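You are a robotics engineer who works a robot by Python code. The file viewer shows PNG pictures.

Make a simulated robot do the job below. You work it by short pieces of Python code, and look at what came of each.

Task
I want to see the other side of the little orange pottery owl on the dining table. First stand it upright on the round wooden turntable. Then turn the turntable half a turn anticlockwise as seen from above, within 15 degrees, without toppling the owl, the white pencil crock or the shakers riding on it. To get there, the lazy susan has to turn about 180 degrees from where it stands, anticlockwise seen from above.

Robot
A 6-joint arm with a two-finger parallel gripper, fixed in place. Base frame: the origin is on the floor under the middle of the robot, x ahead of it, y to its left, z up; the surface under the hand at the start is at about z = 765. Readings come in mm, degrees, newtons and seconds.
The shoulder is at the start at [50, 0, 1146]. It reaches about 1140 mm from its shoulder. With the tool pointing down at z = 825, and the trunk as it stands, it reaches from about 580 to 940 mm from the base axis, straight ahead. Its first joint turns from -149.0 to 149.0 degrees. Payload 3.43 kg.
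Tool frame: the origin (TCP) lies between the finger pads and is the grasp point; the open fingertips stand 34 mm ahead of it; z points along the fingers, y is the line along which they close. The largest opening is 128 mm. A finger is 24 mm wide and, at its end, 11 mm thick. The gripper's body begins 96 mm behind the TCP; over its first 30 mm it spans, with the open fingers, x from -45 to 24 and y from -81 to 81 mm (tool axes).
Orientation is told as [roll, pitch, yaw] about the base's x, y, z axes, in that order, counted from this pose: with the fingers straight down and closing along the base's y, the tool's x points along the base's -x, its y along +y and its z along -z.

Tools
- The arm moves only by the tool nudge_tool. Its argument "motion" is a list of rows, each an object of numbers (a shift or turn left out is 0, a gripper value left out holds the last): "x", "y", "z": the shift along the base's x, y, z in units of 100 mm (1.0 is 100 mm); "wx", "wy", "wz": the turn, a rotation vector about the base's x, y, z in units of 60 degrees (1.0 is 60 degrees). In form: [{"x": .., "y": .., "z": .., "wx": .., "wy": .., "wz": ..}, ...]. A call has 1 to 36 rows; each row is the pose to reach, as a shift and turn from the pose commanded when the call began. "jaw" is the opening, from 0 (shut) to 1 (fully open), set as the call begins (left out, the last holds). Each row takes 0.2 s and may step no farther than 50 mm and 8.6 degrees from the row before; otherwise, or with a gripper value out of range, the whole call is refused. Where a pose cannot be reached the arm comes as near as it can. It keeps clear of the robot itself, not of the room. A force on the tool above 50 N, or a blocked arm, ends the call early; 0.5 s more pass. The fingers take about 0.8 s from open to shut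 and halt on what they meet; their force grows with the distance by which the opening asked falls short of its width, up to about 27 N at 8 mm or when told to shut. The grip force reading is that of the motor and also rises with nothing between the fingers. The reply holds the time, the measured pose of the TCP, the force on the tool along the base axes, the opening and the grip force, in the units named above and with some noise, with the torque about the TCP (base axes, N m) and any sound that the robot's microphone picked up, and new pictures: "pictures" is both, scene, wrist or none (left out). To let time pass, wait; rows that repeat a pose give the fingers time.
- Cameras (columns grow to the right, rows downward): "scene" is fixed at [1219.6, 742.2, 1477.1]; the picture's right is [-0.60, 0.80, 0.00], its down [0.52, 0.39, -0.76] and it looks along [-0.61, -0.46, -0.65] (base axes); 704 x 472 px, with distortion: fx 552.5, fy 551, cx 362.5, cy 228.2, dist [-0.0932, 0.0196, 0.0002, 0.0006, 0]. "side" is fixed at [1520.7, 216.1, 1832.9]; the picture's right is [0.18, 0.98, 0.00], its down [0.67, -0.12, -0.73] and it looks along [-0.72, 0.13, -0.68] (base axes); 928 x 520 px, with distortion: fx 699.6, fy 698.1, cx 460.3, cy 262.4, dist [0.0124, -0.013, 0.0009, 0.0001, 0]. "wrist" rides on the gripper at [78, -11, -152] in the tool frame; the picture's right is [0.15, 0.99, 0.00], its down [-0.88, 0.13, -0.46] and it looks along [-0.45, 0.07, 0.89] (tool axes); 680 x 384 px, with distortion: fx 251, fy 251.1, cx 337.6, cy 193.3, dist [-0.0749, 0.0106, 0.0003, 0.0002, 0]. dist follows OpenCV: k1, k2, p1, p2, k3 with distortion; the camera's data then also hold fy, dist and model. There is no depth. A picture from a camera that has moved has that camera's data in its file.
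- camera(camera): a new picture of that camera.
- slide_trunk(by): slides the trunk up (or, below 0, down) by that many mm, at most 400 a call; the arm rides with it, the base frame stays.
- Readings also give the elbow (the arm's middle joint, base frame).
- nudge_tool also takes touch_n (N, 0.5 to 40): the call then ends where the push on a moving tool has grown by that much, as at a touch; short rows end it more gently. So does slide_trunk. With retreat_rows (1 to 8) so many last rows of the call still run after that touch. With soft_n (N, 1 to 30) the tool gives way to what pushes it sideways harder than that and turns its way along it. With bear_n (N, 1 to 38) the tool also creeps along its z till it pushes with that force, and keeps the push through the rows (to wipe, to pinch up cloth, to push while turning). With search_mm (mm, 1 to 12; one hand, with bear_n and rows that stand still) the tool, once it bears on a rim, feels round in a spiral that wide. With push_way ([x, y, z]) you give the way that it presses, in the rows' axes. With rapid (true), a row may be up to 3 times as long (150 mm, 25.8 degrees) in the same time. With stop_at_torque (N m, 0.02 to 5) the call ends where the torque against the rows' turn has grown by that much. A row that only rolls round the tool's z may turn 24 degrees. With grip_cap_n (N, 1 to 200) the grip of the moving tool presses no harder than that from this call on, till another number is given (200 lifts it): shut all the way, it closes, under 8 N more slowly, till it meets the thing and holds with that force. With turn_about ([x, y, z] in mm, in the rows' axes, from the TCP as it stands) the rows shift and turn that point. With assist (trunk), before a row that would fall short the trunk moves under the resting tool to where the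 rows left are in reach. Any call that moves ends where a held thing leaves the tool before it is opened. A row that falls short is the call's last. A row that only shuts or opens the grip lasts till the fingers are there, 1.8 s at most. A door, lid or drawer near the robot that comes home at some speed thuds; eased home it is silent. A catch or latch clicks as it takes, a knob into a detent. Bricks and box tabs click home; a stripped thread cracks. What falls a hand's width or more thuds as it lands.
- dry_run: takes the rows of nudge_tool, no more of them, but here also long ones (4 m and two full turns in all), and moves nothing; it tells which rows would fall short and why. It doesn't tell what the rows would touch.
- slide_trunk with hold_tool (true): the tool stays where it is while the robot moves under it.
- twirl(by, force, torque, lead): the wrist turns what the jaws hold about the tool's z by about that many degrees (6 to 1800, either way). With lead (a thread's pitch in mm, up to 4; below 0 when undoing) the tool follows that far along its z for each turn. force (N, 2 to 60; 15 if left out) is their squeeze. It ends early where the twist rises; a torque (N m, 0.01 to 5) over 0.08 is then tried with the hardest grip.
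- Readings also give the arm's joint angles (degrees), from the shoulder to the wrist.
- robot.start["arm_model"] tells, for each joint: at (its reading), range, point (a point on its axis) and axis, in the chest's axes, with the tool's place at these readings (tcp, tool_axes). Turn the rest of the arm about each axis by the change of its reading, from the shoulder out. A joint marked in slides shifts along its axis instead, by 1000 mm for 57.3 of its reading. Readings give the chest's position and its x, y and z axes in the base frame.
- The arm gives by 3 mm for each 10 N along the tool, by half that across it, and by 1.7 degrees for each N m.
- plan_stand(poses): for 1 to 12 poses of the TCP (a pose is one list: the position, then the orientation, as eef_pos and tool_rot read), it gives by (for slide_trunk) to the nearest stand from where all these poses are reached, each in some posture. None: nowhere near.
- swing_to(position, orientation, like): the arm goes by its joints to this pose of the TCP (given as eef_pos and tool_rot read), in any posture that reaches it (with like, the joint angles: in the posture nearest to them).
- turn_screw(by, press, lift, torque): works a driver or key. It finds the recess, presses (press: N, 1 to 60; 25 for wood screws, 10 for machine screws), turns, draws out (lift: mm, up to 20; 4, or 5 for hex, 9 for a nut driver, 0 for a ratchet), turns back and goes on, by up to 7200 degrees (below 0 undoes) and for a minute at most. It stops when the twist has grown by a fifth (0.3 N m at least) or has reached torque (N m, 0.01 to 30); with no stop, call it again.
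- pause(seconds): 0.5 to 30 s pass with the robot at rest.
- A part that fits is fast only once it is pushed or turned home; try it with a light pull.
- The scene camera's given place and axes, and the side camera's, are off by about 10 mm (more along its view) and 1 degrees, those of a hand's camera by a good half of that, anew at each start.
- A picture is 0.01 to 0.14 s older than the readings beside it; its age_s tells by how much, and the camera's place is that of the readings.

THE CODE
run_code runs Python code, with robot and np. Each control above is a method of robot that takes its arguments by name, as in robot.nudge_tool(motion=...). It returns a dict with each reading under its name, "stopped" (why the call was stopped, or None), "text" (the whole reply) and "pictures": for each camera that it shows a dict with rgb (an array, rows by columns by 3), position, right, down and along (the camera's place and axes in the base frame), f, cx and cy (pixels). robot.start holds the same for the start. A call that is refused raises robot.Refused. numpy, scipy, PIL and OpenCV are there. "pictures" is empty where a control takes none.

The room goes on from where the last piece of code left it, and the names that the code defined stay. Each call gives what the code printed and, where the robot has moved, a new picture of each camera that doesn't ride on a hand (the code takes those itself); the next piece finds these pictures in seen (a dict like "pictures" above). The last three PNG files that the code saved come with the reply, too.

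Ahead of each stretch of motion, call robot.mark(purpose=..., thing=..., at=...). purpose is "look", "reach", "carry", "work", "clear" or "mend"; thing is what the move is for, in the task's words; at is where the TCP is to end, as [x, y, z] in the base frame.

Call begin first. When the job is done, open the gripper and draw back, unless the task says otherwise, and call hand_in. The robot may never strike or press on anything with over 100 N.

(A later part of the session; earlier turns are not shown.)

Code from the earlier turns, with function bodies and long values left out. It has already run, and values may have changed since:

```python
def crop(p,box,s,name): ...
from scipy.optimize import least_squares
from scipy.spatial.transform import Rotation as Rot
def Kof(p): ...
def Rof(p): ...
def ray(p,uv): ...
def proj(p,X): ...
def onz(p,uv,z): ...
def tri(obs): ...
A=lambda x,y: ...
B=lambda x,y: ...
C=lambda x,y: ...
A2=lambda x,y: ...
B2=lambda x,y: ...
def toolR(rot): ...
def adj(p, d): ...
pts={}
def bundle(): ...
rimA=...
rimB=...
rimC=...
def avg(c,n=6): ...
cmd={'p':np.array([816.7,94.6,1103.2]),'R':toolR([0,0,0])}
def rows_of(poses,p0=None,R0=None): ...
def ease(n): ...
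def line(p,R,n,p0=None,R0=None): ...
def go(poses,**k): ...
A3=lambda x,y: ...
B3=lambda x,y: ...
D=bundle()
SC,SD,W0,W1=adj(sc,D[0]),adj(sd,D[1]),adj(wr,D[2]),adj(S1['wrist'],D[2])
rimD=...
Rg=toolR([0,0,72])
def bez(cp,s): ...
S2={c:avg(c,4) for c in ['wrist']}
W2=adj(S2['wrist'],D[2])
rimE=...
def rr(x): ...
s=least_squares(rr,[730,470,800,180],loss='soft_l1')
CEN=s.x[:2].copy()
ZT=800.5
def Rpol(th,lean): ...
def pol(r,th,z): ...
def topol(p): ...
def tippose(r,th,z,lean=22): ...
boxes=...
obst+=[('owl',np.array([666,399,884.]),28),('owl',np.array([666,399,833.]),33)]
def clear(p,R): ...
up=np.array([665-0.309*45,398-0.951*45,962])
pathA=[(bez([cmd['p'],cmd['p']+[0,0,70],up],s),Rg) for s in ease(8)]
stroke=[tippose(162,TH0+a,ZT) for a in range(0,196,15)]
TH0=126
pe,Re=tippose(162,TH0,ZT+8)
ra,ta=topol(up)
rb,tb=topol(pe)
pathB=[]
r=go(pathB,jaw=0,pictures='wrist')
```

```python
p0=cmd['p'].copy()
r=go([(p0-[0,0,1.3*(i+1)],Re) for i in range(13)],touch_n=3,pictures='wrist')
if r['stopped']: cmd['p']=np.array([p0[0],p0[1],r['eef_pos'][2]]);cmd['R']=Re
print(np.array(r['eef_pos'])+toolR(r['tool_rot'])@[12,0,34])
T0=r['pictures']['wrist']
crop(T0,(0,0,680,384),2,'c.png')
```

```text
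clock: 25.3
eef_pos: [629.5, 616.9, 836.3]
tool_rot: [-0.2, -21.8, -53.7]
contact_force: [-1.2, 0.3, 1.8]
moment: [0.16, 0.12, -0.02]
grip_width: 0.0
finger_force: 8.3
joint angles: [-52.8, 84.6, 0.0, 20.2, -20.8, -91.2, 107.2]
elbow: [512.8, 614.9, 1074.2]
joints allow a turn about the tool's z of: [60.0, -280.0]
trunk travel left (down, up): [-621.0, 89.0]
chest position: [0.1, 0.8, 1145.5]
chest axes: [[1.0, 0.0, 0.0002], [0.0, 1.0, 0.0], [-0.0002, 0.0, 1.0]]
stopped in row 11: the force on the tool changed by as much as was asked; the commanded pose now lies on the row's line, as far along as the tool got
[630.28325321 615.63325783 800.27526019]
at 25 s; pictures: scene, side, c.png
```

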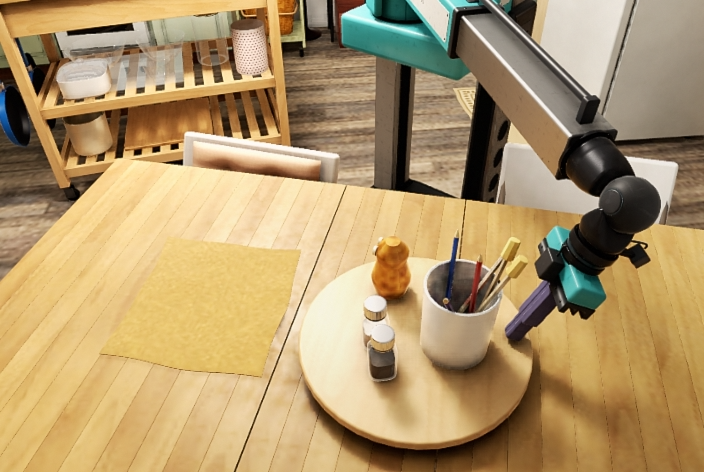

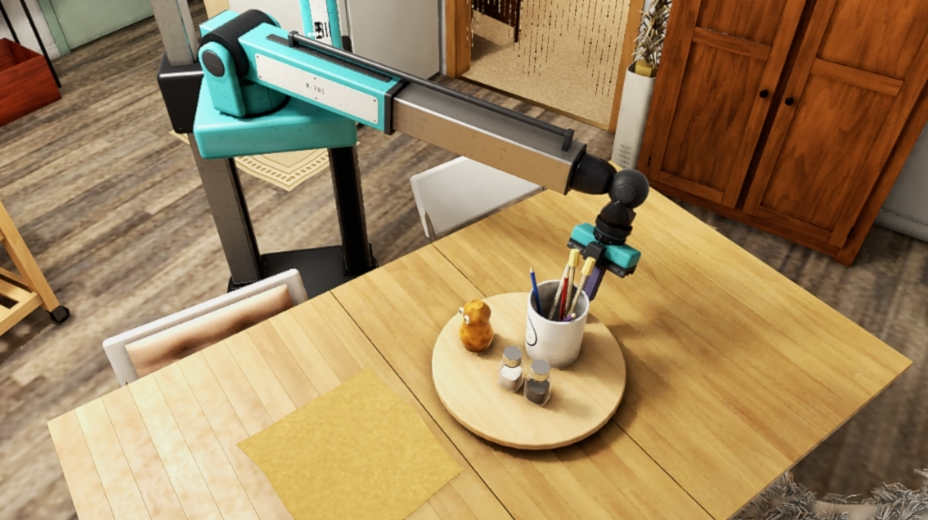

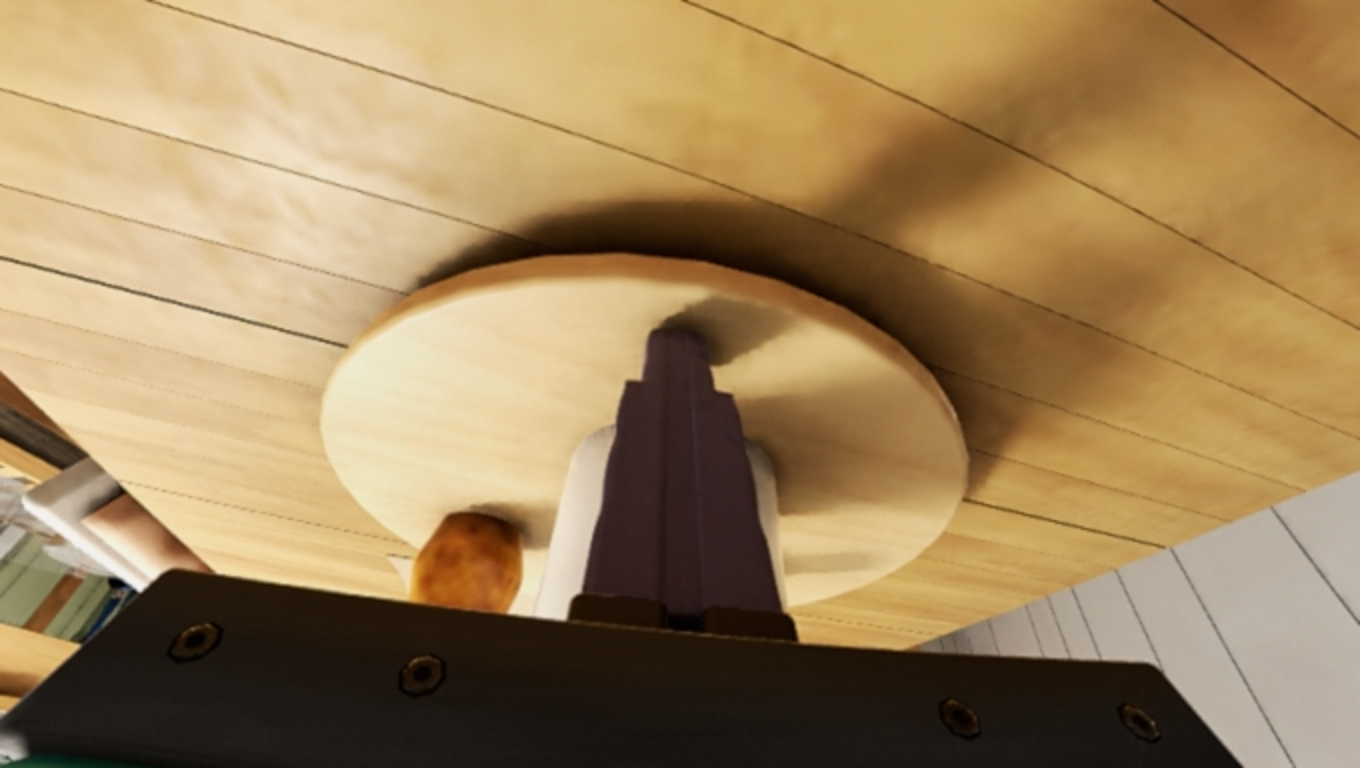

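```python
def arc(angs):
    c=np.r_[CEN,0];out=[]
    for a in angs:
        Z=Rot.from_euler('z',a,degrees=True).as_matrix()
        out.append((c+Z@(cmd['p']-c),Z@cmd['R']))
    return out
print(min(clear(*q) for q in arc(np.arange(0,46,3))))
robot.mark(purpose='work',thing='round wooden turntable',at=[round(float(v)) for v in arc([180])[0][0]])
r=go(arc(np.r_[0,45*ease(14)]),bear_n=5,push_way=[0,0,-1],pictures='wrist')
tip=np.array(r['eef_pos'])+toolR(r['tool_rot'])@[12,0,34];print(tip,topol(tip))
crop(r['pictures']['wrist'],(0,0,680,384),2,'c.png')
```

```text
(36, 'brush2')
clock: 28.6
eef_pos: [564.4, 510.3, 834.6]
tool_rot: [0.0, -22.2, -9.2]
contact_force: [2.2, 0.0, 4.6]
moment: [0.01, -0.05, -0.03]
grip_width: 0.0
finger_force: 8.8
joint angles: [-51.2, 83.0, 0.0, 9.2, -20.2, -72.7, 64.7]
elbow: [410.4, 449.5, 1076.3]
joints allow a turn about the tool's z of: [100.0, -230.0]
trunk travel left (down, up): [-621.0, 89.0]
chest position: [0.1, 0.6, 1145.5]
chest axes: [[1.0, 0.0, 0.0003], [0.0, 1.0, 0.0002], [-0.0003, -0.0002, 1.0]]
[566.11380649 510.02242392 798.58631067] (np.float64(162.24782875450617), np.float64(171.059563506491))
at 29 s; pictures: scene, side, c.png
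```

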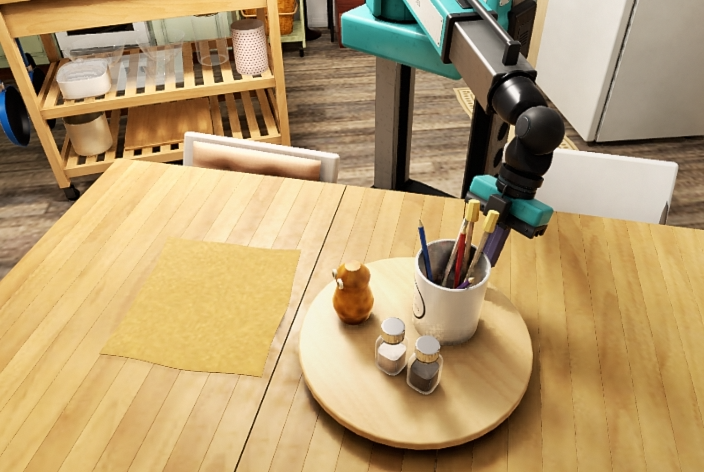

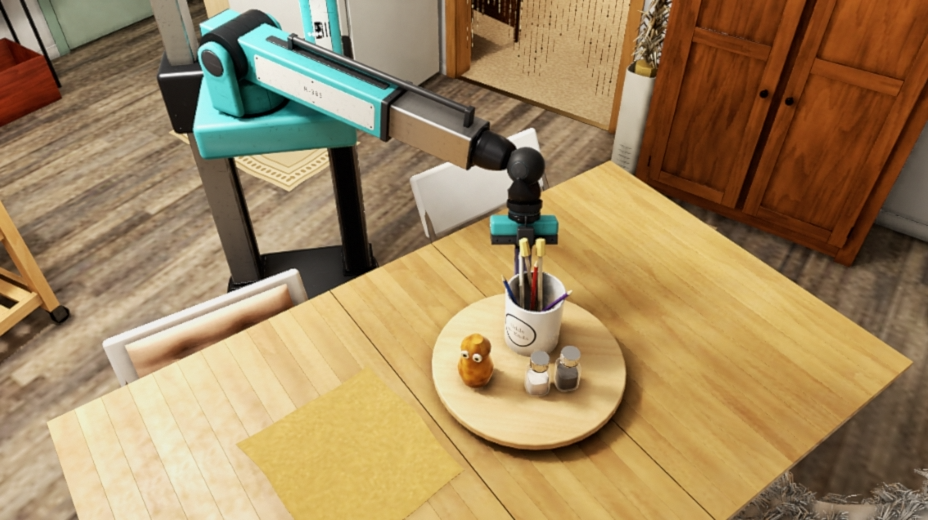

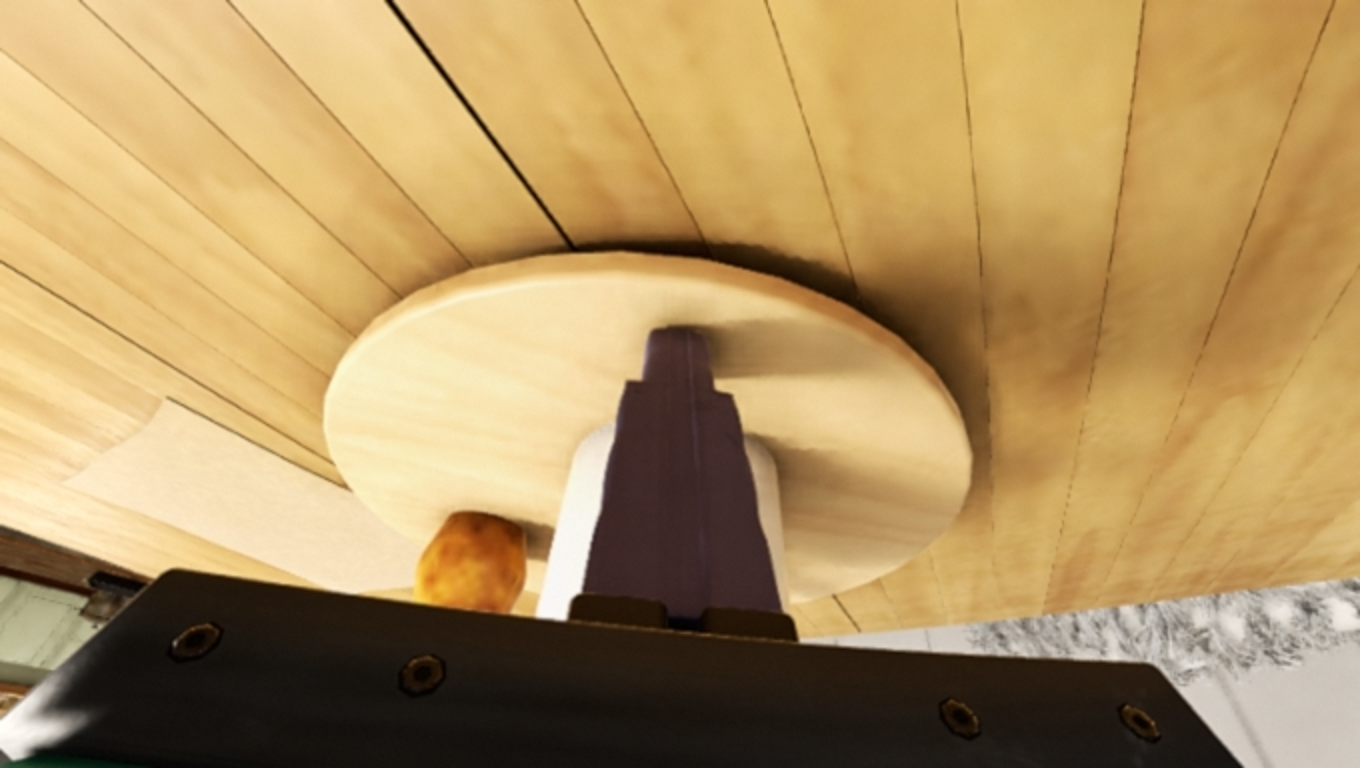

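```python
for k,o in [('salt',((392.5,325),(540,358))),('pepper',((427.5,344),(570,353)))]:
    X,_=tri([(SC,o[0]),(SD,o[1])]);print(k,X,topol(X),(topol(X)[1]-topol(pts[k]['est'])[1])%360)
v=np.minimum(1,np.minimum(np.arange(36)+.5,35.5-np.arange(36))/7)
r=go(arc(135*np.cumsum(v)/v.sum()),bear_n=5,push_way=[0,0,-1],pictures='wrist')
tip=np.array(r['eef_pos'])+toolR(r['tool_rot'])@[12,0,34];print(tip,topol(tip))
crop(r['pictures']['wrist'],(0,0,680,384),2,'c.png')
S4={c:avg(c,3) for c in ['scene','side']}
crop(S4['scene'],(280,180,560,460),4,'a.png')
crop(S4['side'],(400,230,660,470),4,'b.png')
```

```text
salt [791.6 484.6 886.3] (np.float64(65.20993697793591), np.float64(359.8173504883413)) 46.08782630784498
pepper [788.2 539.6 883.5] (np.float64(82.5990554508643), np.float64(41.555901640271905)) 45.12570820484456
clock: 36.1
eef_pos: [822.7, 352.3, 835.0]
tool_rot: [0.0, -22.3, 125.8]
contact_force: [-0.6, 0.2, 4.8]
moment: [0.02, 0.0, -0.02]
grip_width: 0.0
finger_force: 8.2
joint angles: [-18.5, 84.5, 0.0, 20.4, 21.2, -91.3, -108.0]
elbow: [780.4, 247.2, 1071.0]
joints allow a turn about the tool's z of: [280.0, -60.0]
trunk travel left (down, up): [-621.0, 89.0]
chest position: [0.0, 0.7, 1145.5]
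chest axes: [[1.0, 0.0, 0.0004], [0.0, 1.0, 0.0001], [-0.0004, -0.0001, 1.0]]
[821.64766535 353.75909797 798.98939566] (np.float64(162.0115133956122), np.float64(306.0128060143725))
at 36 s; pictures: scene, side, c.png, a.png, b.png
```

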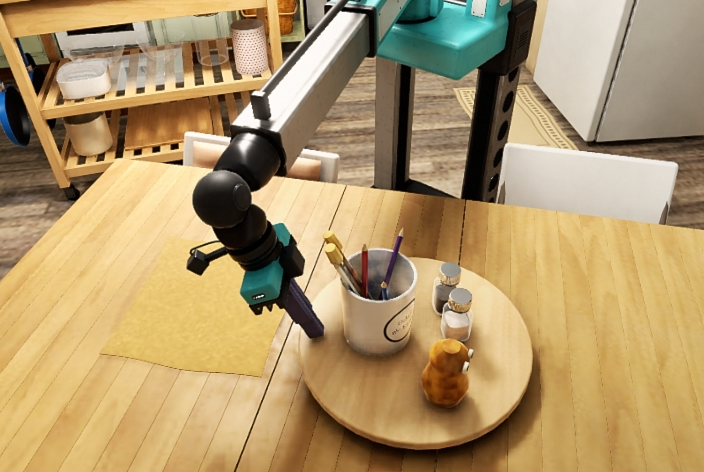

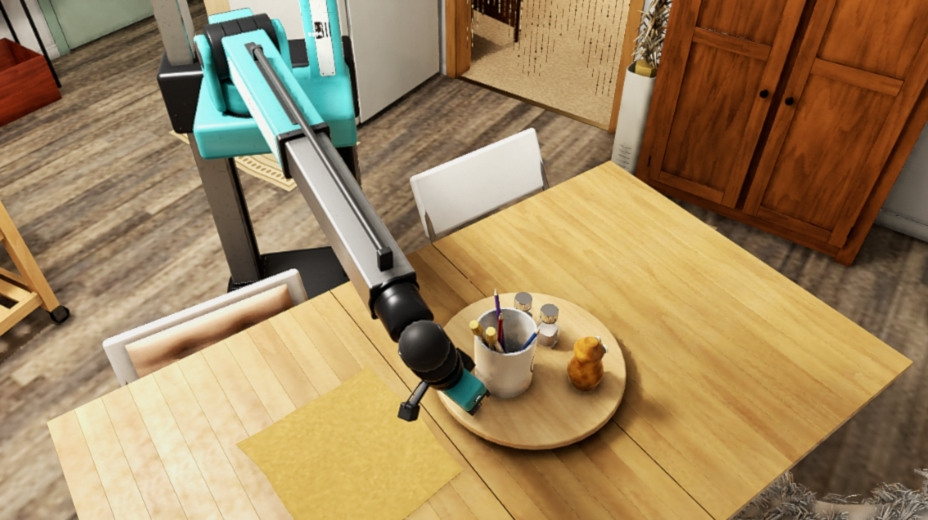

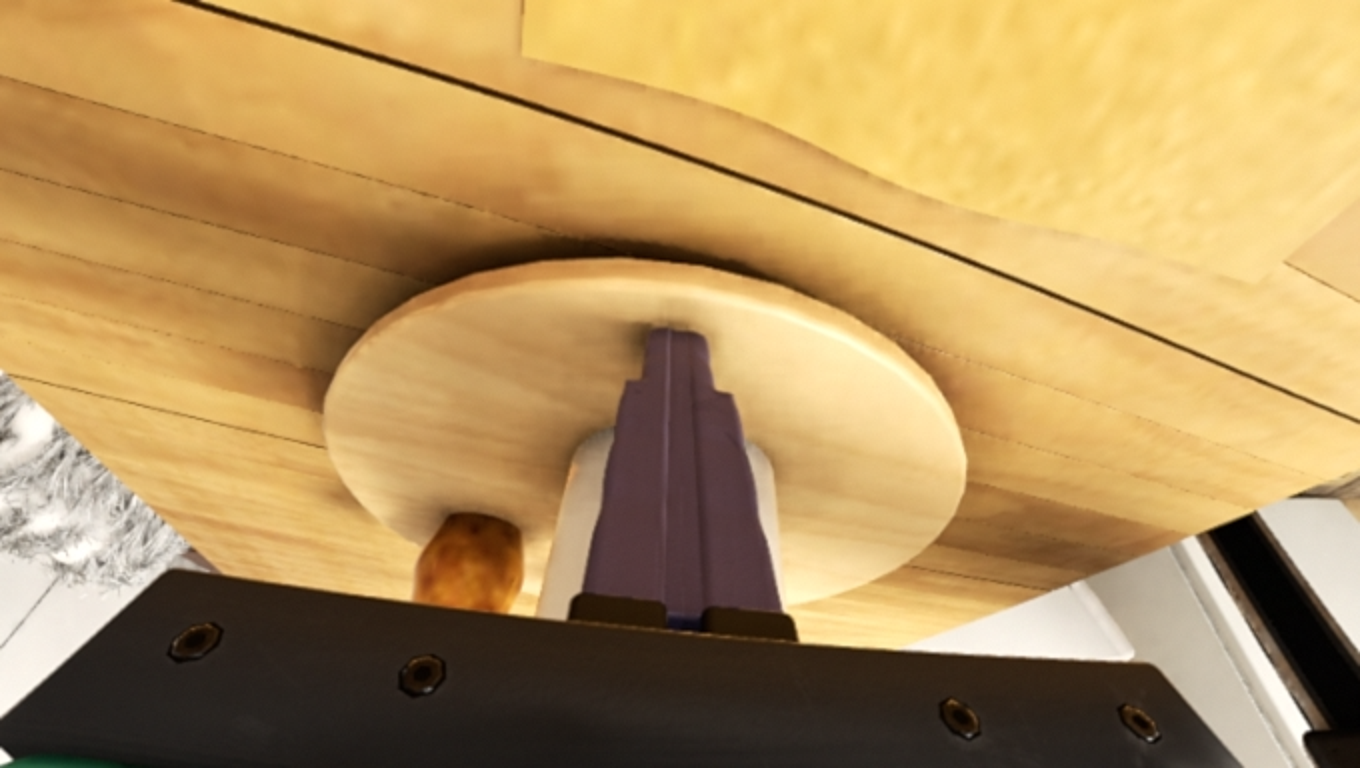

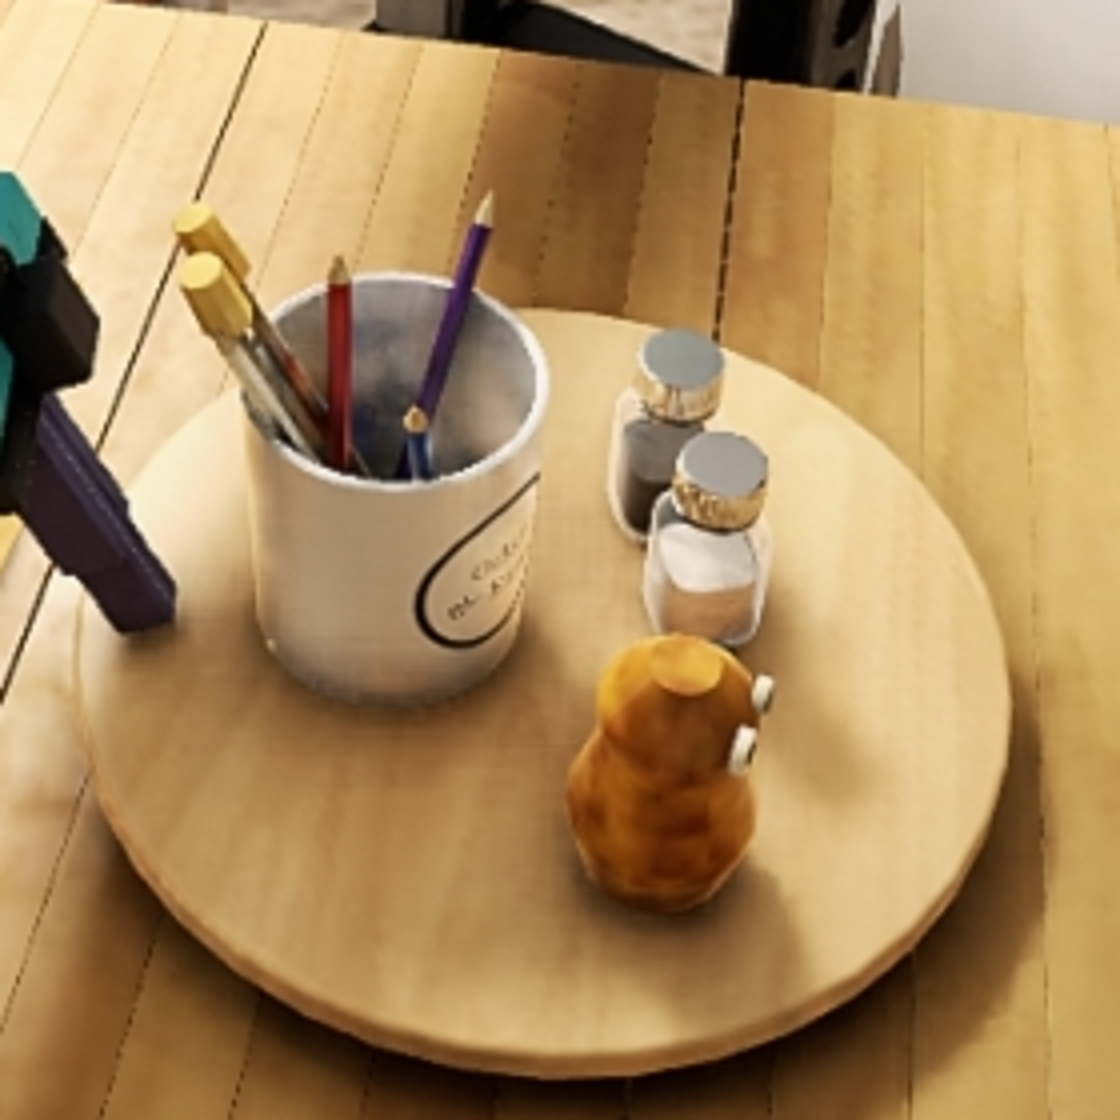

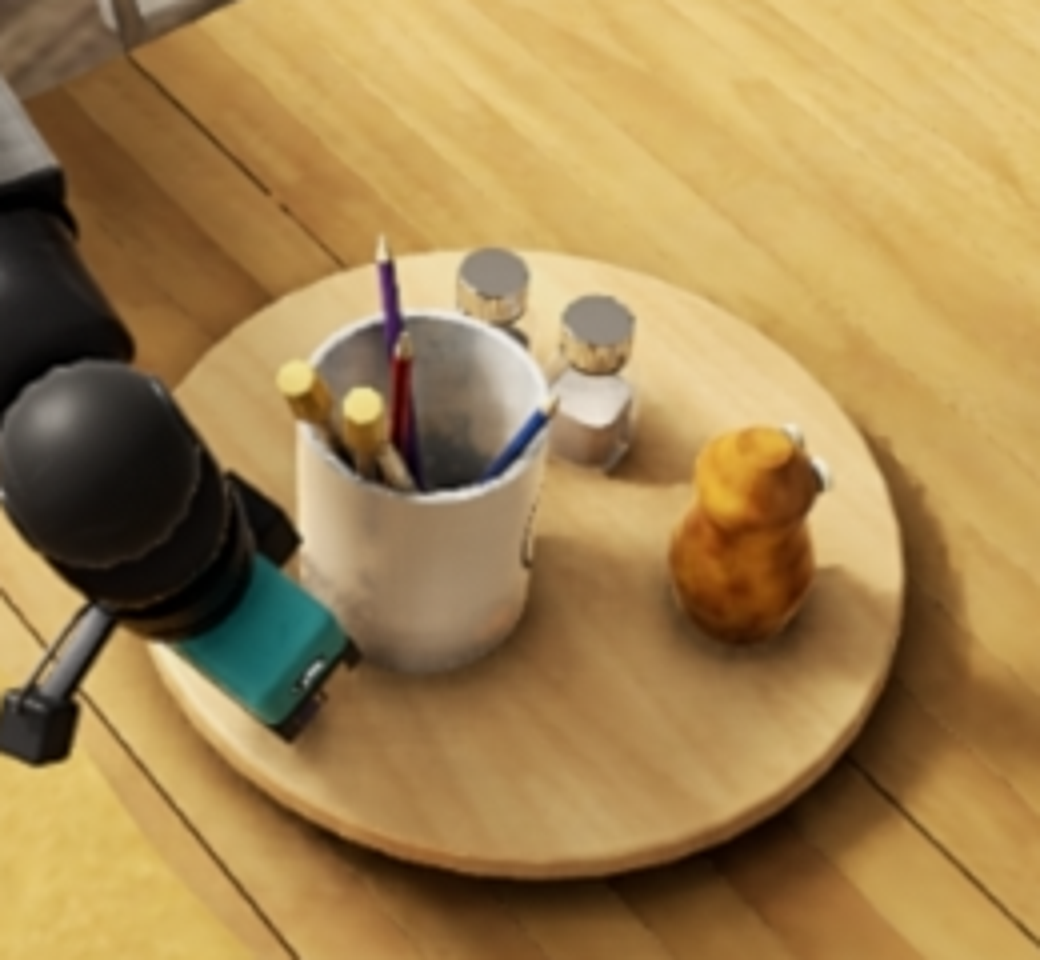

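```python
new={}
for k,o in [('salt',(A(724,463),B(598,319))),('pepper',(A(682,360),B(494,272))),('owl',(A(686,665),B(766,447)))]:
    X,e=tri([(SC,o[0]),(SD,o[1])]);new[k]=X
    old=pts[k]['est'] if k!='owl' else np.array([667,400,910])
    print(k,X,e,topol(old),topol(X),(topol(X)[1]-topol(old)[1])%360)
ang=lambda d:np.degrees(np.arctan2(d[1],d[0]))
turn=(ang(new['pepper']-new['salt'])-ang(pts['pepper']['est']-pts['salt']['est']))%360;print('turn',turn)
obst=[(k,np.r_[2*CEN-X[:2],X[2]],rad) for k,X,rad in obst]
p1=cmd['p']+[14,-24,42]
pa=[(bez([cmd['p'],cmd['p']+[3,-4,20],p1],s),cmd['R']) for s in (.1,.35,.7,1)]
p2=np.array([835,190,990.])
pb=line(p2,cmd['R'],9,p0=p1)
cl=min(clear(*q) for q in pa+pb);dr=robot.dry_run(motion=rows_of(pa+pb))['text'];print(cl,dr)
if abs(turn-180)<6 and cl[0]>20 and 'every row' in dr:
    robot.mark(purpose='clear',thing='round wooden turntable',at=[835,190,990])
    r=go(pa)
    if not r['stopped']: r=go(pb,jaw=1)
    S5={c:avg(c,3) for c in ['scene','side']}
    crop(S5['scene'],(280,180,560,460),4,'a.png')
    crop(S5['side'],(400,230,660,470),4,'b.png')
```

```text
salt [682.5 531.2 884. ] [0.5, 0.5] (np.float64(62.48826602619288), np.float64(313.7295241804963)) (np.float64(63.86388402946236), np.float64(133.41274080540038)) 179.68321662490408
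pepper [644.1 491.4 883.3] [0.6, 0.6] (np.float64(81.9803342557912), np.float64(356.4301934354273)) (np.float64(82.55401307253217), np.float64(175.41992819494016)) 178.98973475951283
owl [789.8 574.  908.7] [0.2, 0.2] (np.float64(103.5354777155324), np.float64(234.99670044759432)) (np.float64(109.4349700959589), np.float64(54.5897302723312)) 179.59302982473687
turn 179.98852165817644
(36, 'brush2') every row is in reach
clock: 37.4
eef_pos: [834.8, 329.4, 876.7]
tool_rot: [0.0, -22.2, 125.8]
contact_force: [0.0, 0.2, 0.8]
moment: [-0.02, 0.01, -0.02]
grip_width: 0.0
finger_force: 8.4
joint angles: [-16.8, 87.3, 0.0, 20.5, 21.0, -94.4, -108.7]
elbow: [794.8, 226.1, 1108.4]
joints allow a turn about the tool's z of: [280.0, -60.0]
trunk travel left (down, up): [-621.0, 89.0]
chest position: [0.3, 0.8, 1145.5]
chest axes: [[1.0, 0.0, 0.0001], [0.0, 1.0, 0.0], [-0.0001, 0.0, 1.0]]
clock: 39.7
eef_pos: [835.4, 189.4, 985.6]
tool_rot: [-0.2, -22.1, 126.2]
contact_force: [-0.4, -0.5, 0.3]
moment: [-0.04, -0.03, -0.02]
grip_width: 128.2
finger_force: 0.1
joint angles: [-7.8, 94.6, 0.0, 18.9, 20.1, -104.4, -115.0]
elbow: [789.8, 98.2, 1206.5]
joints allow a turn about the tool's z of: [110.0, -50.0]
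trunk travel left (down, up): [-621.0, 89.0]
chest position: [0.4, 0.8, 1145.5]
chest axes: [[1.0, 0.0, 0.0], [0.0, 1.0, 0.0], [0.0, 0.0, 1.0]]
at 40 s; pictures: scene, side, a.png, b.png
```

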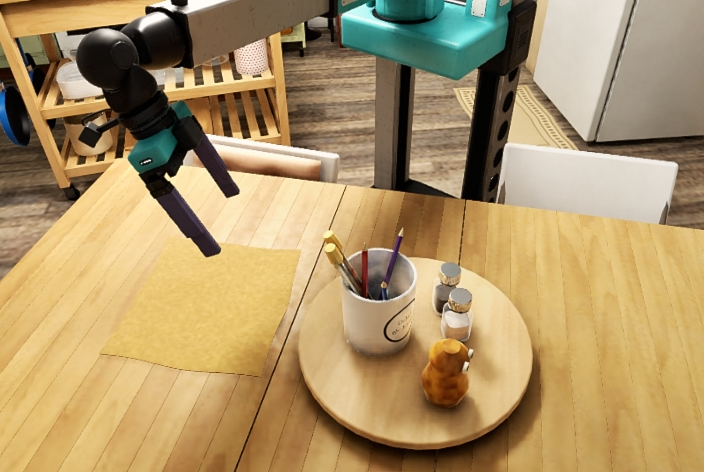

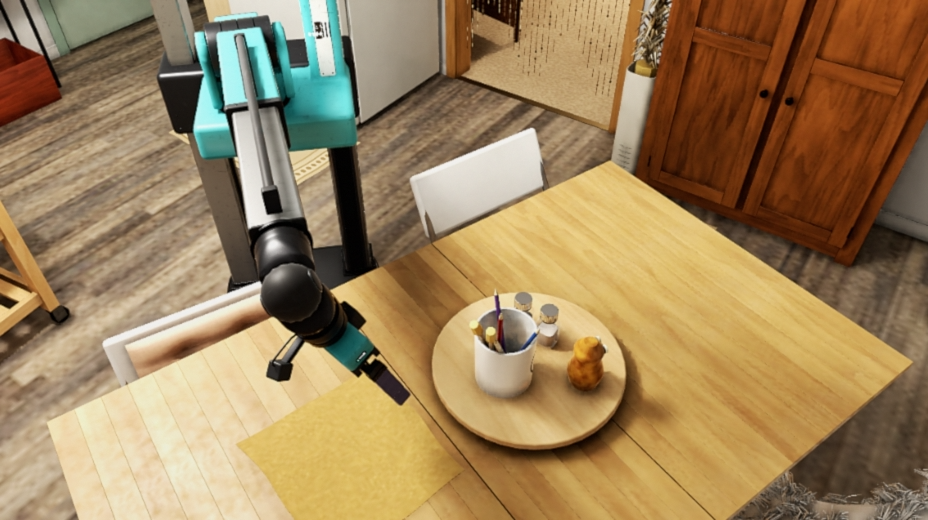

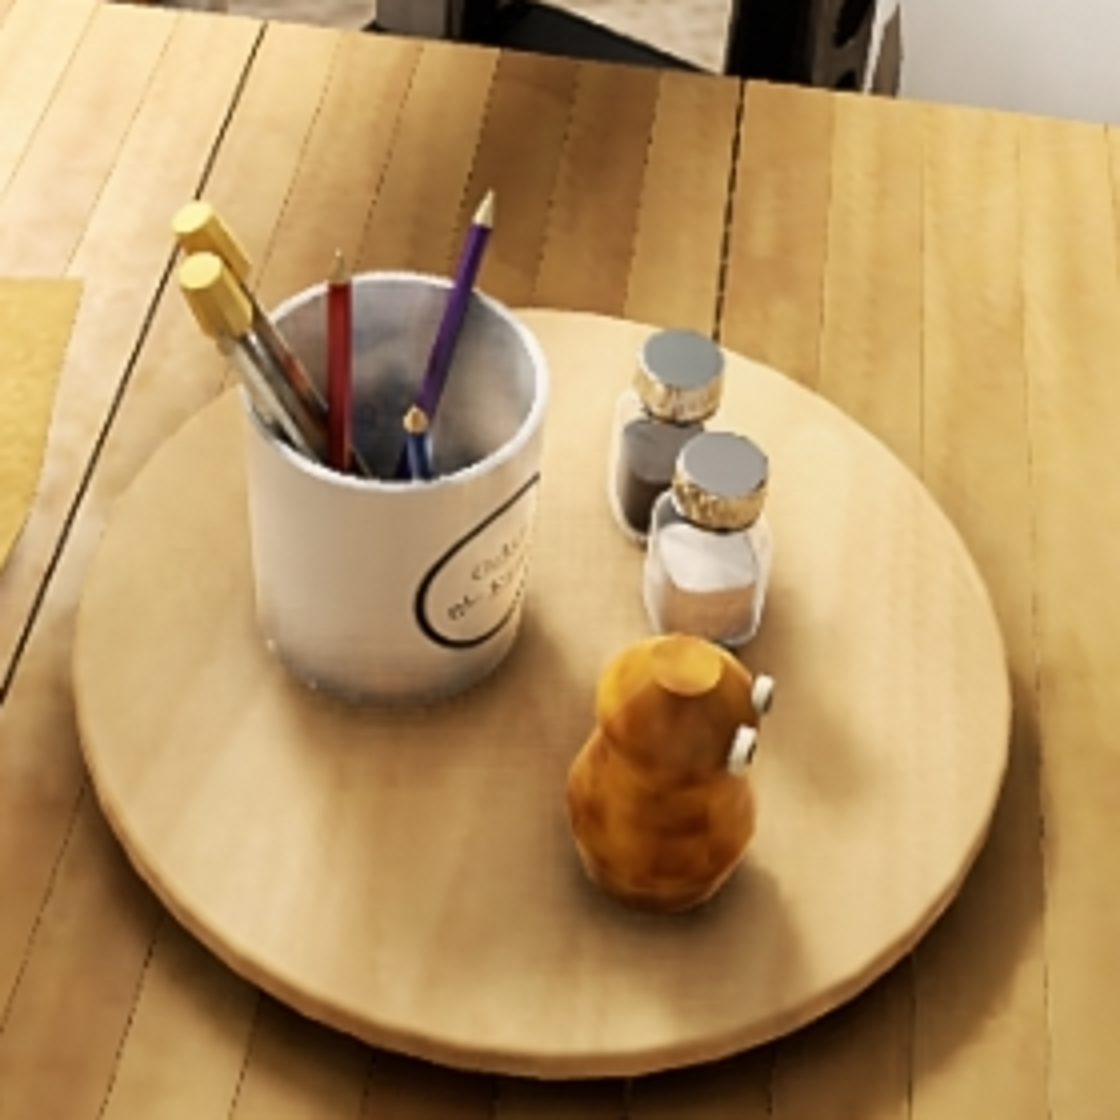

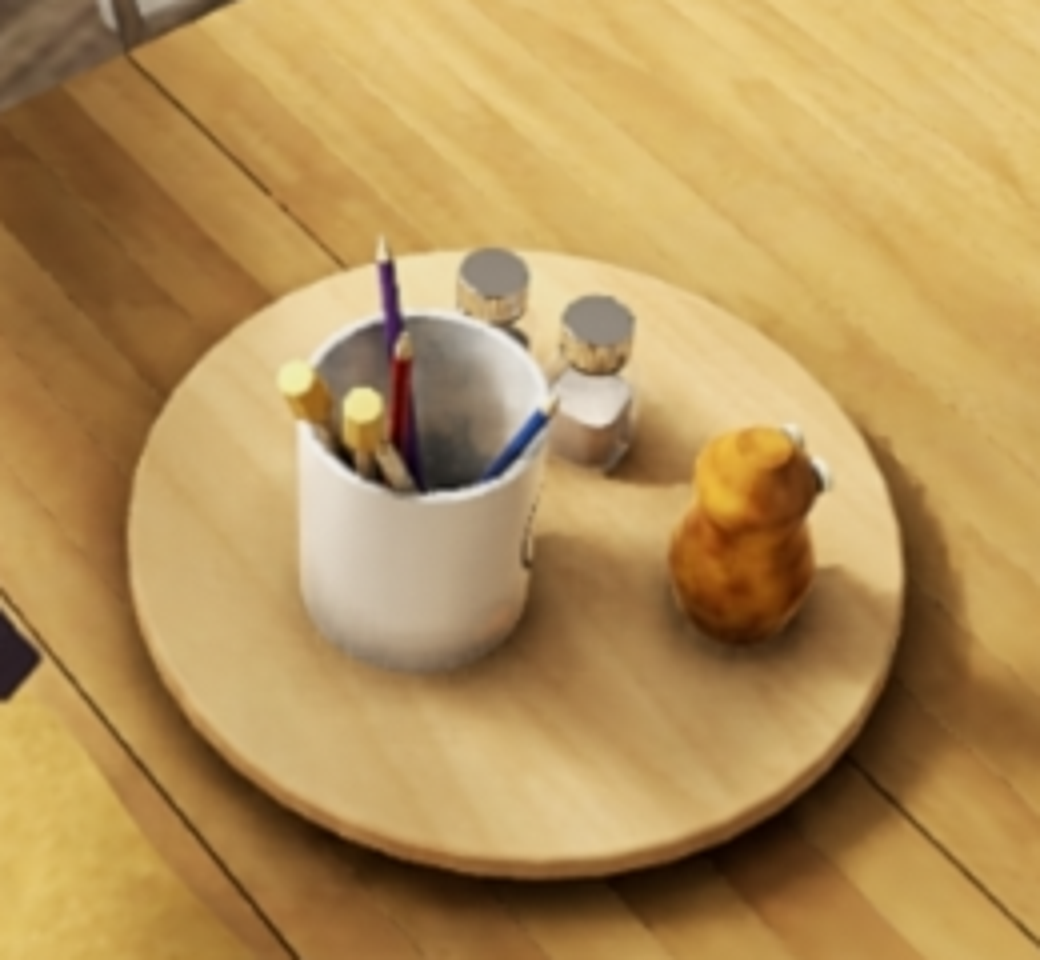

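Request:
hand_in()

```text
Handed in.
```

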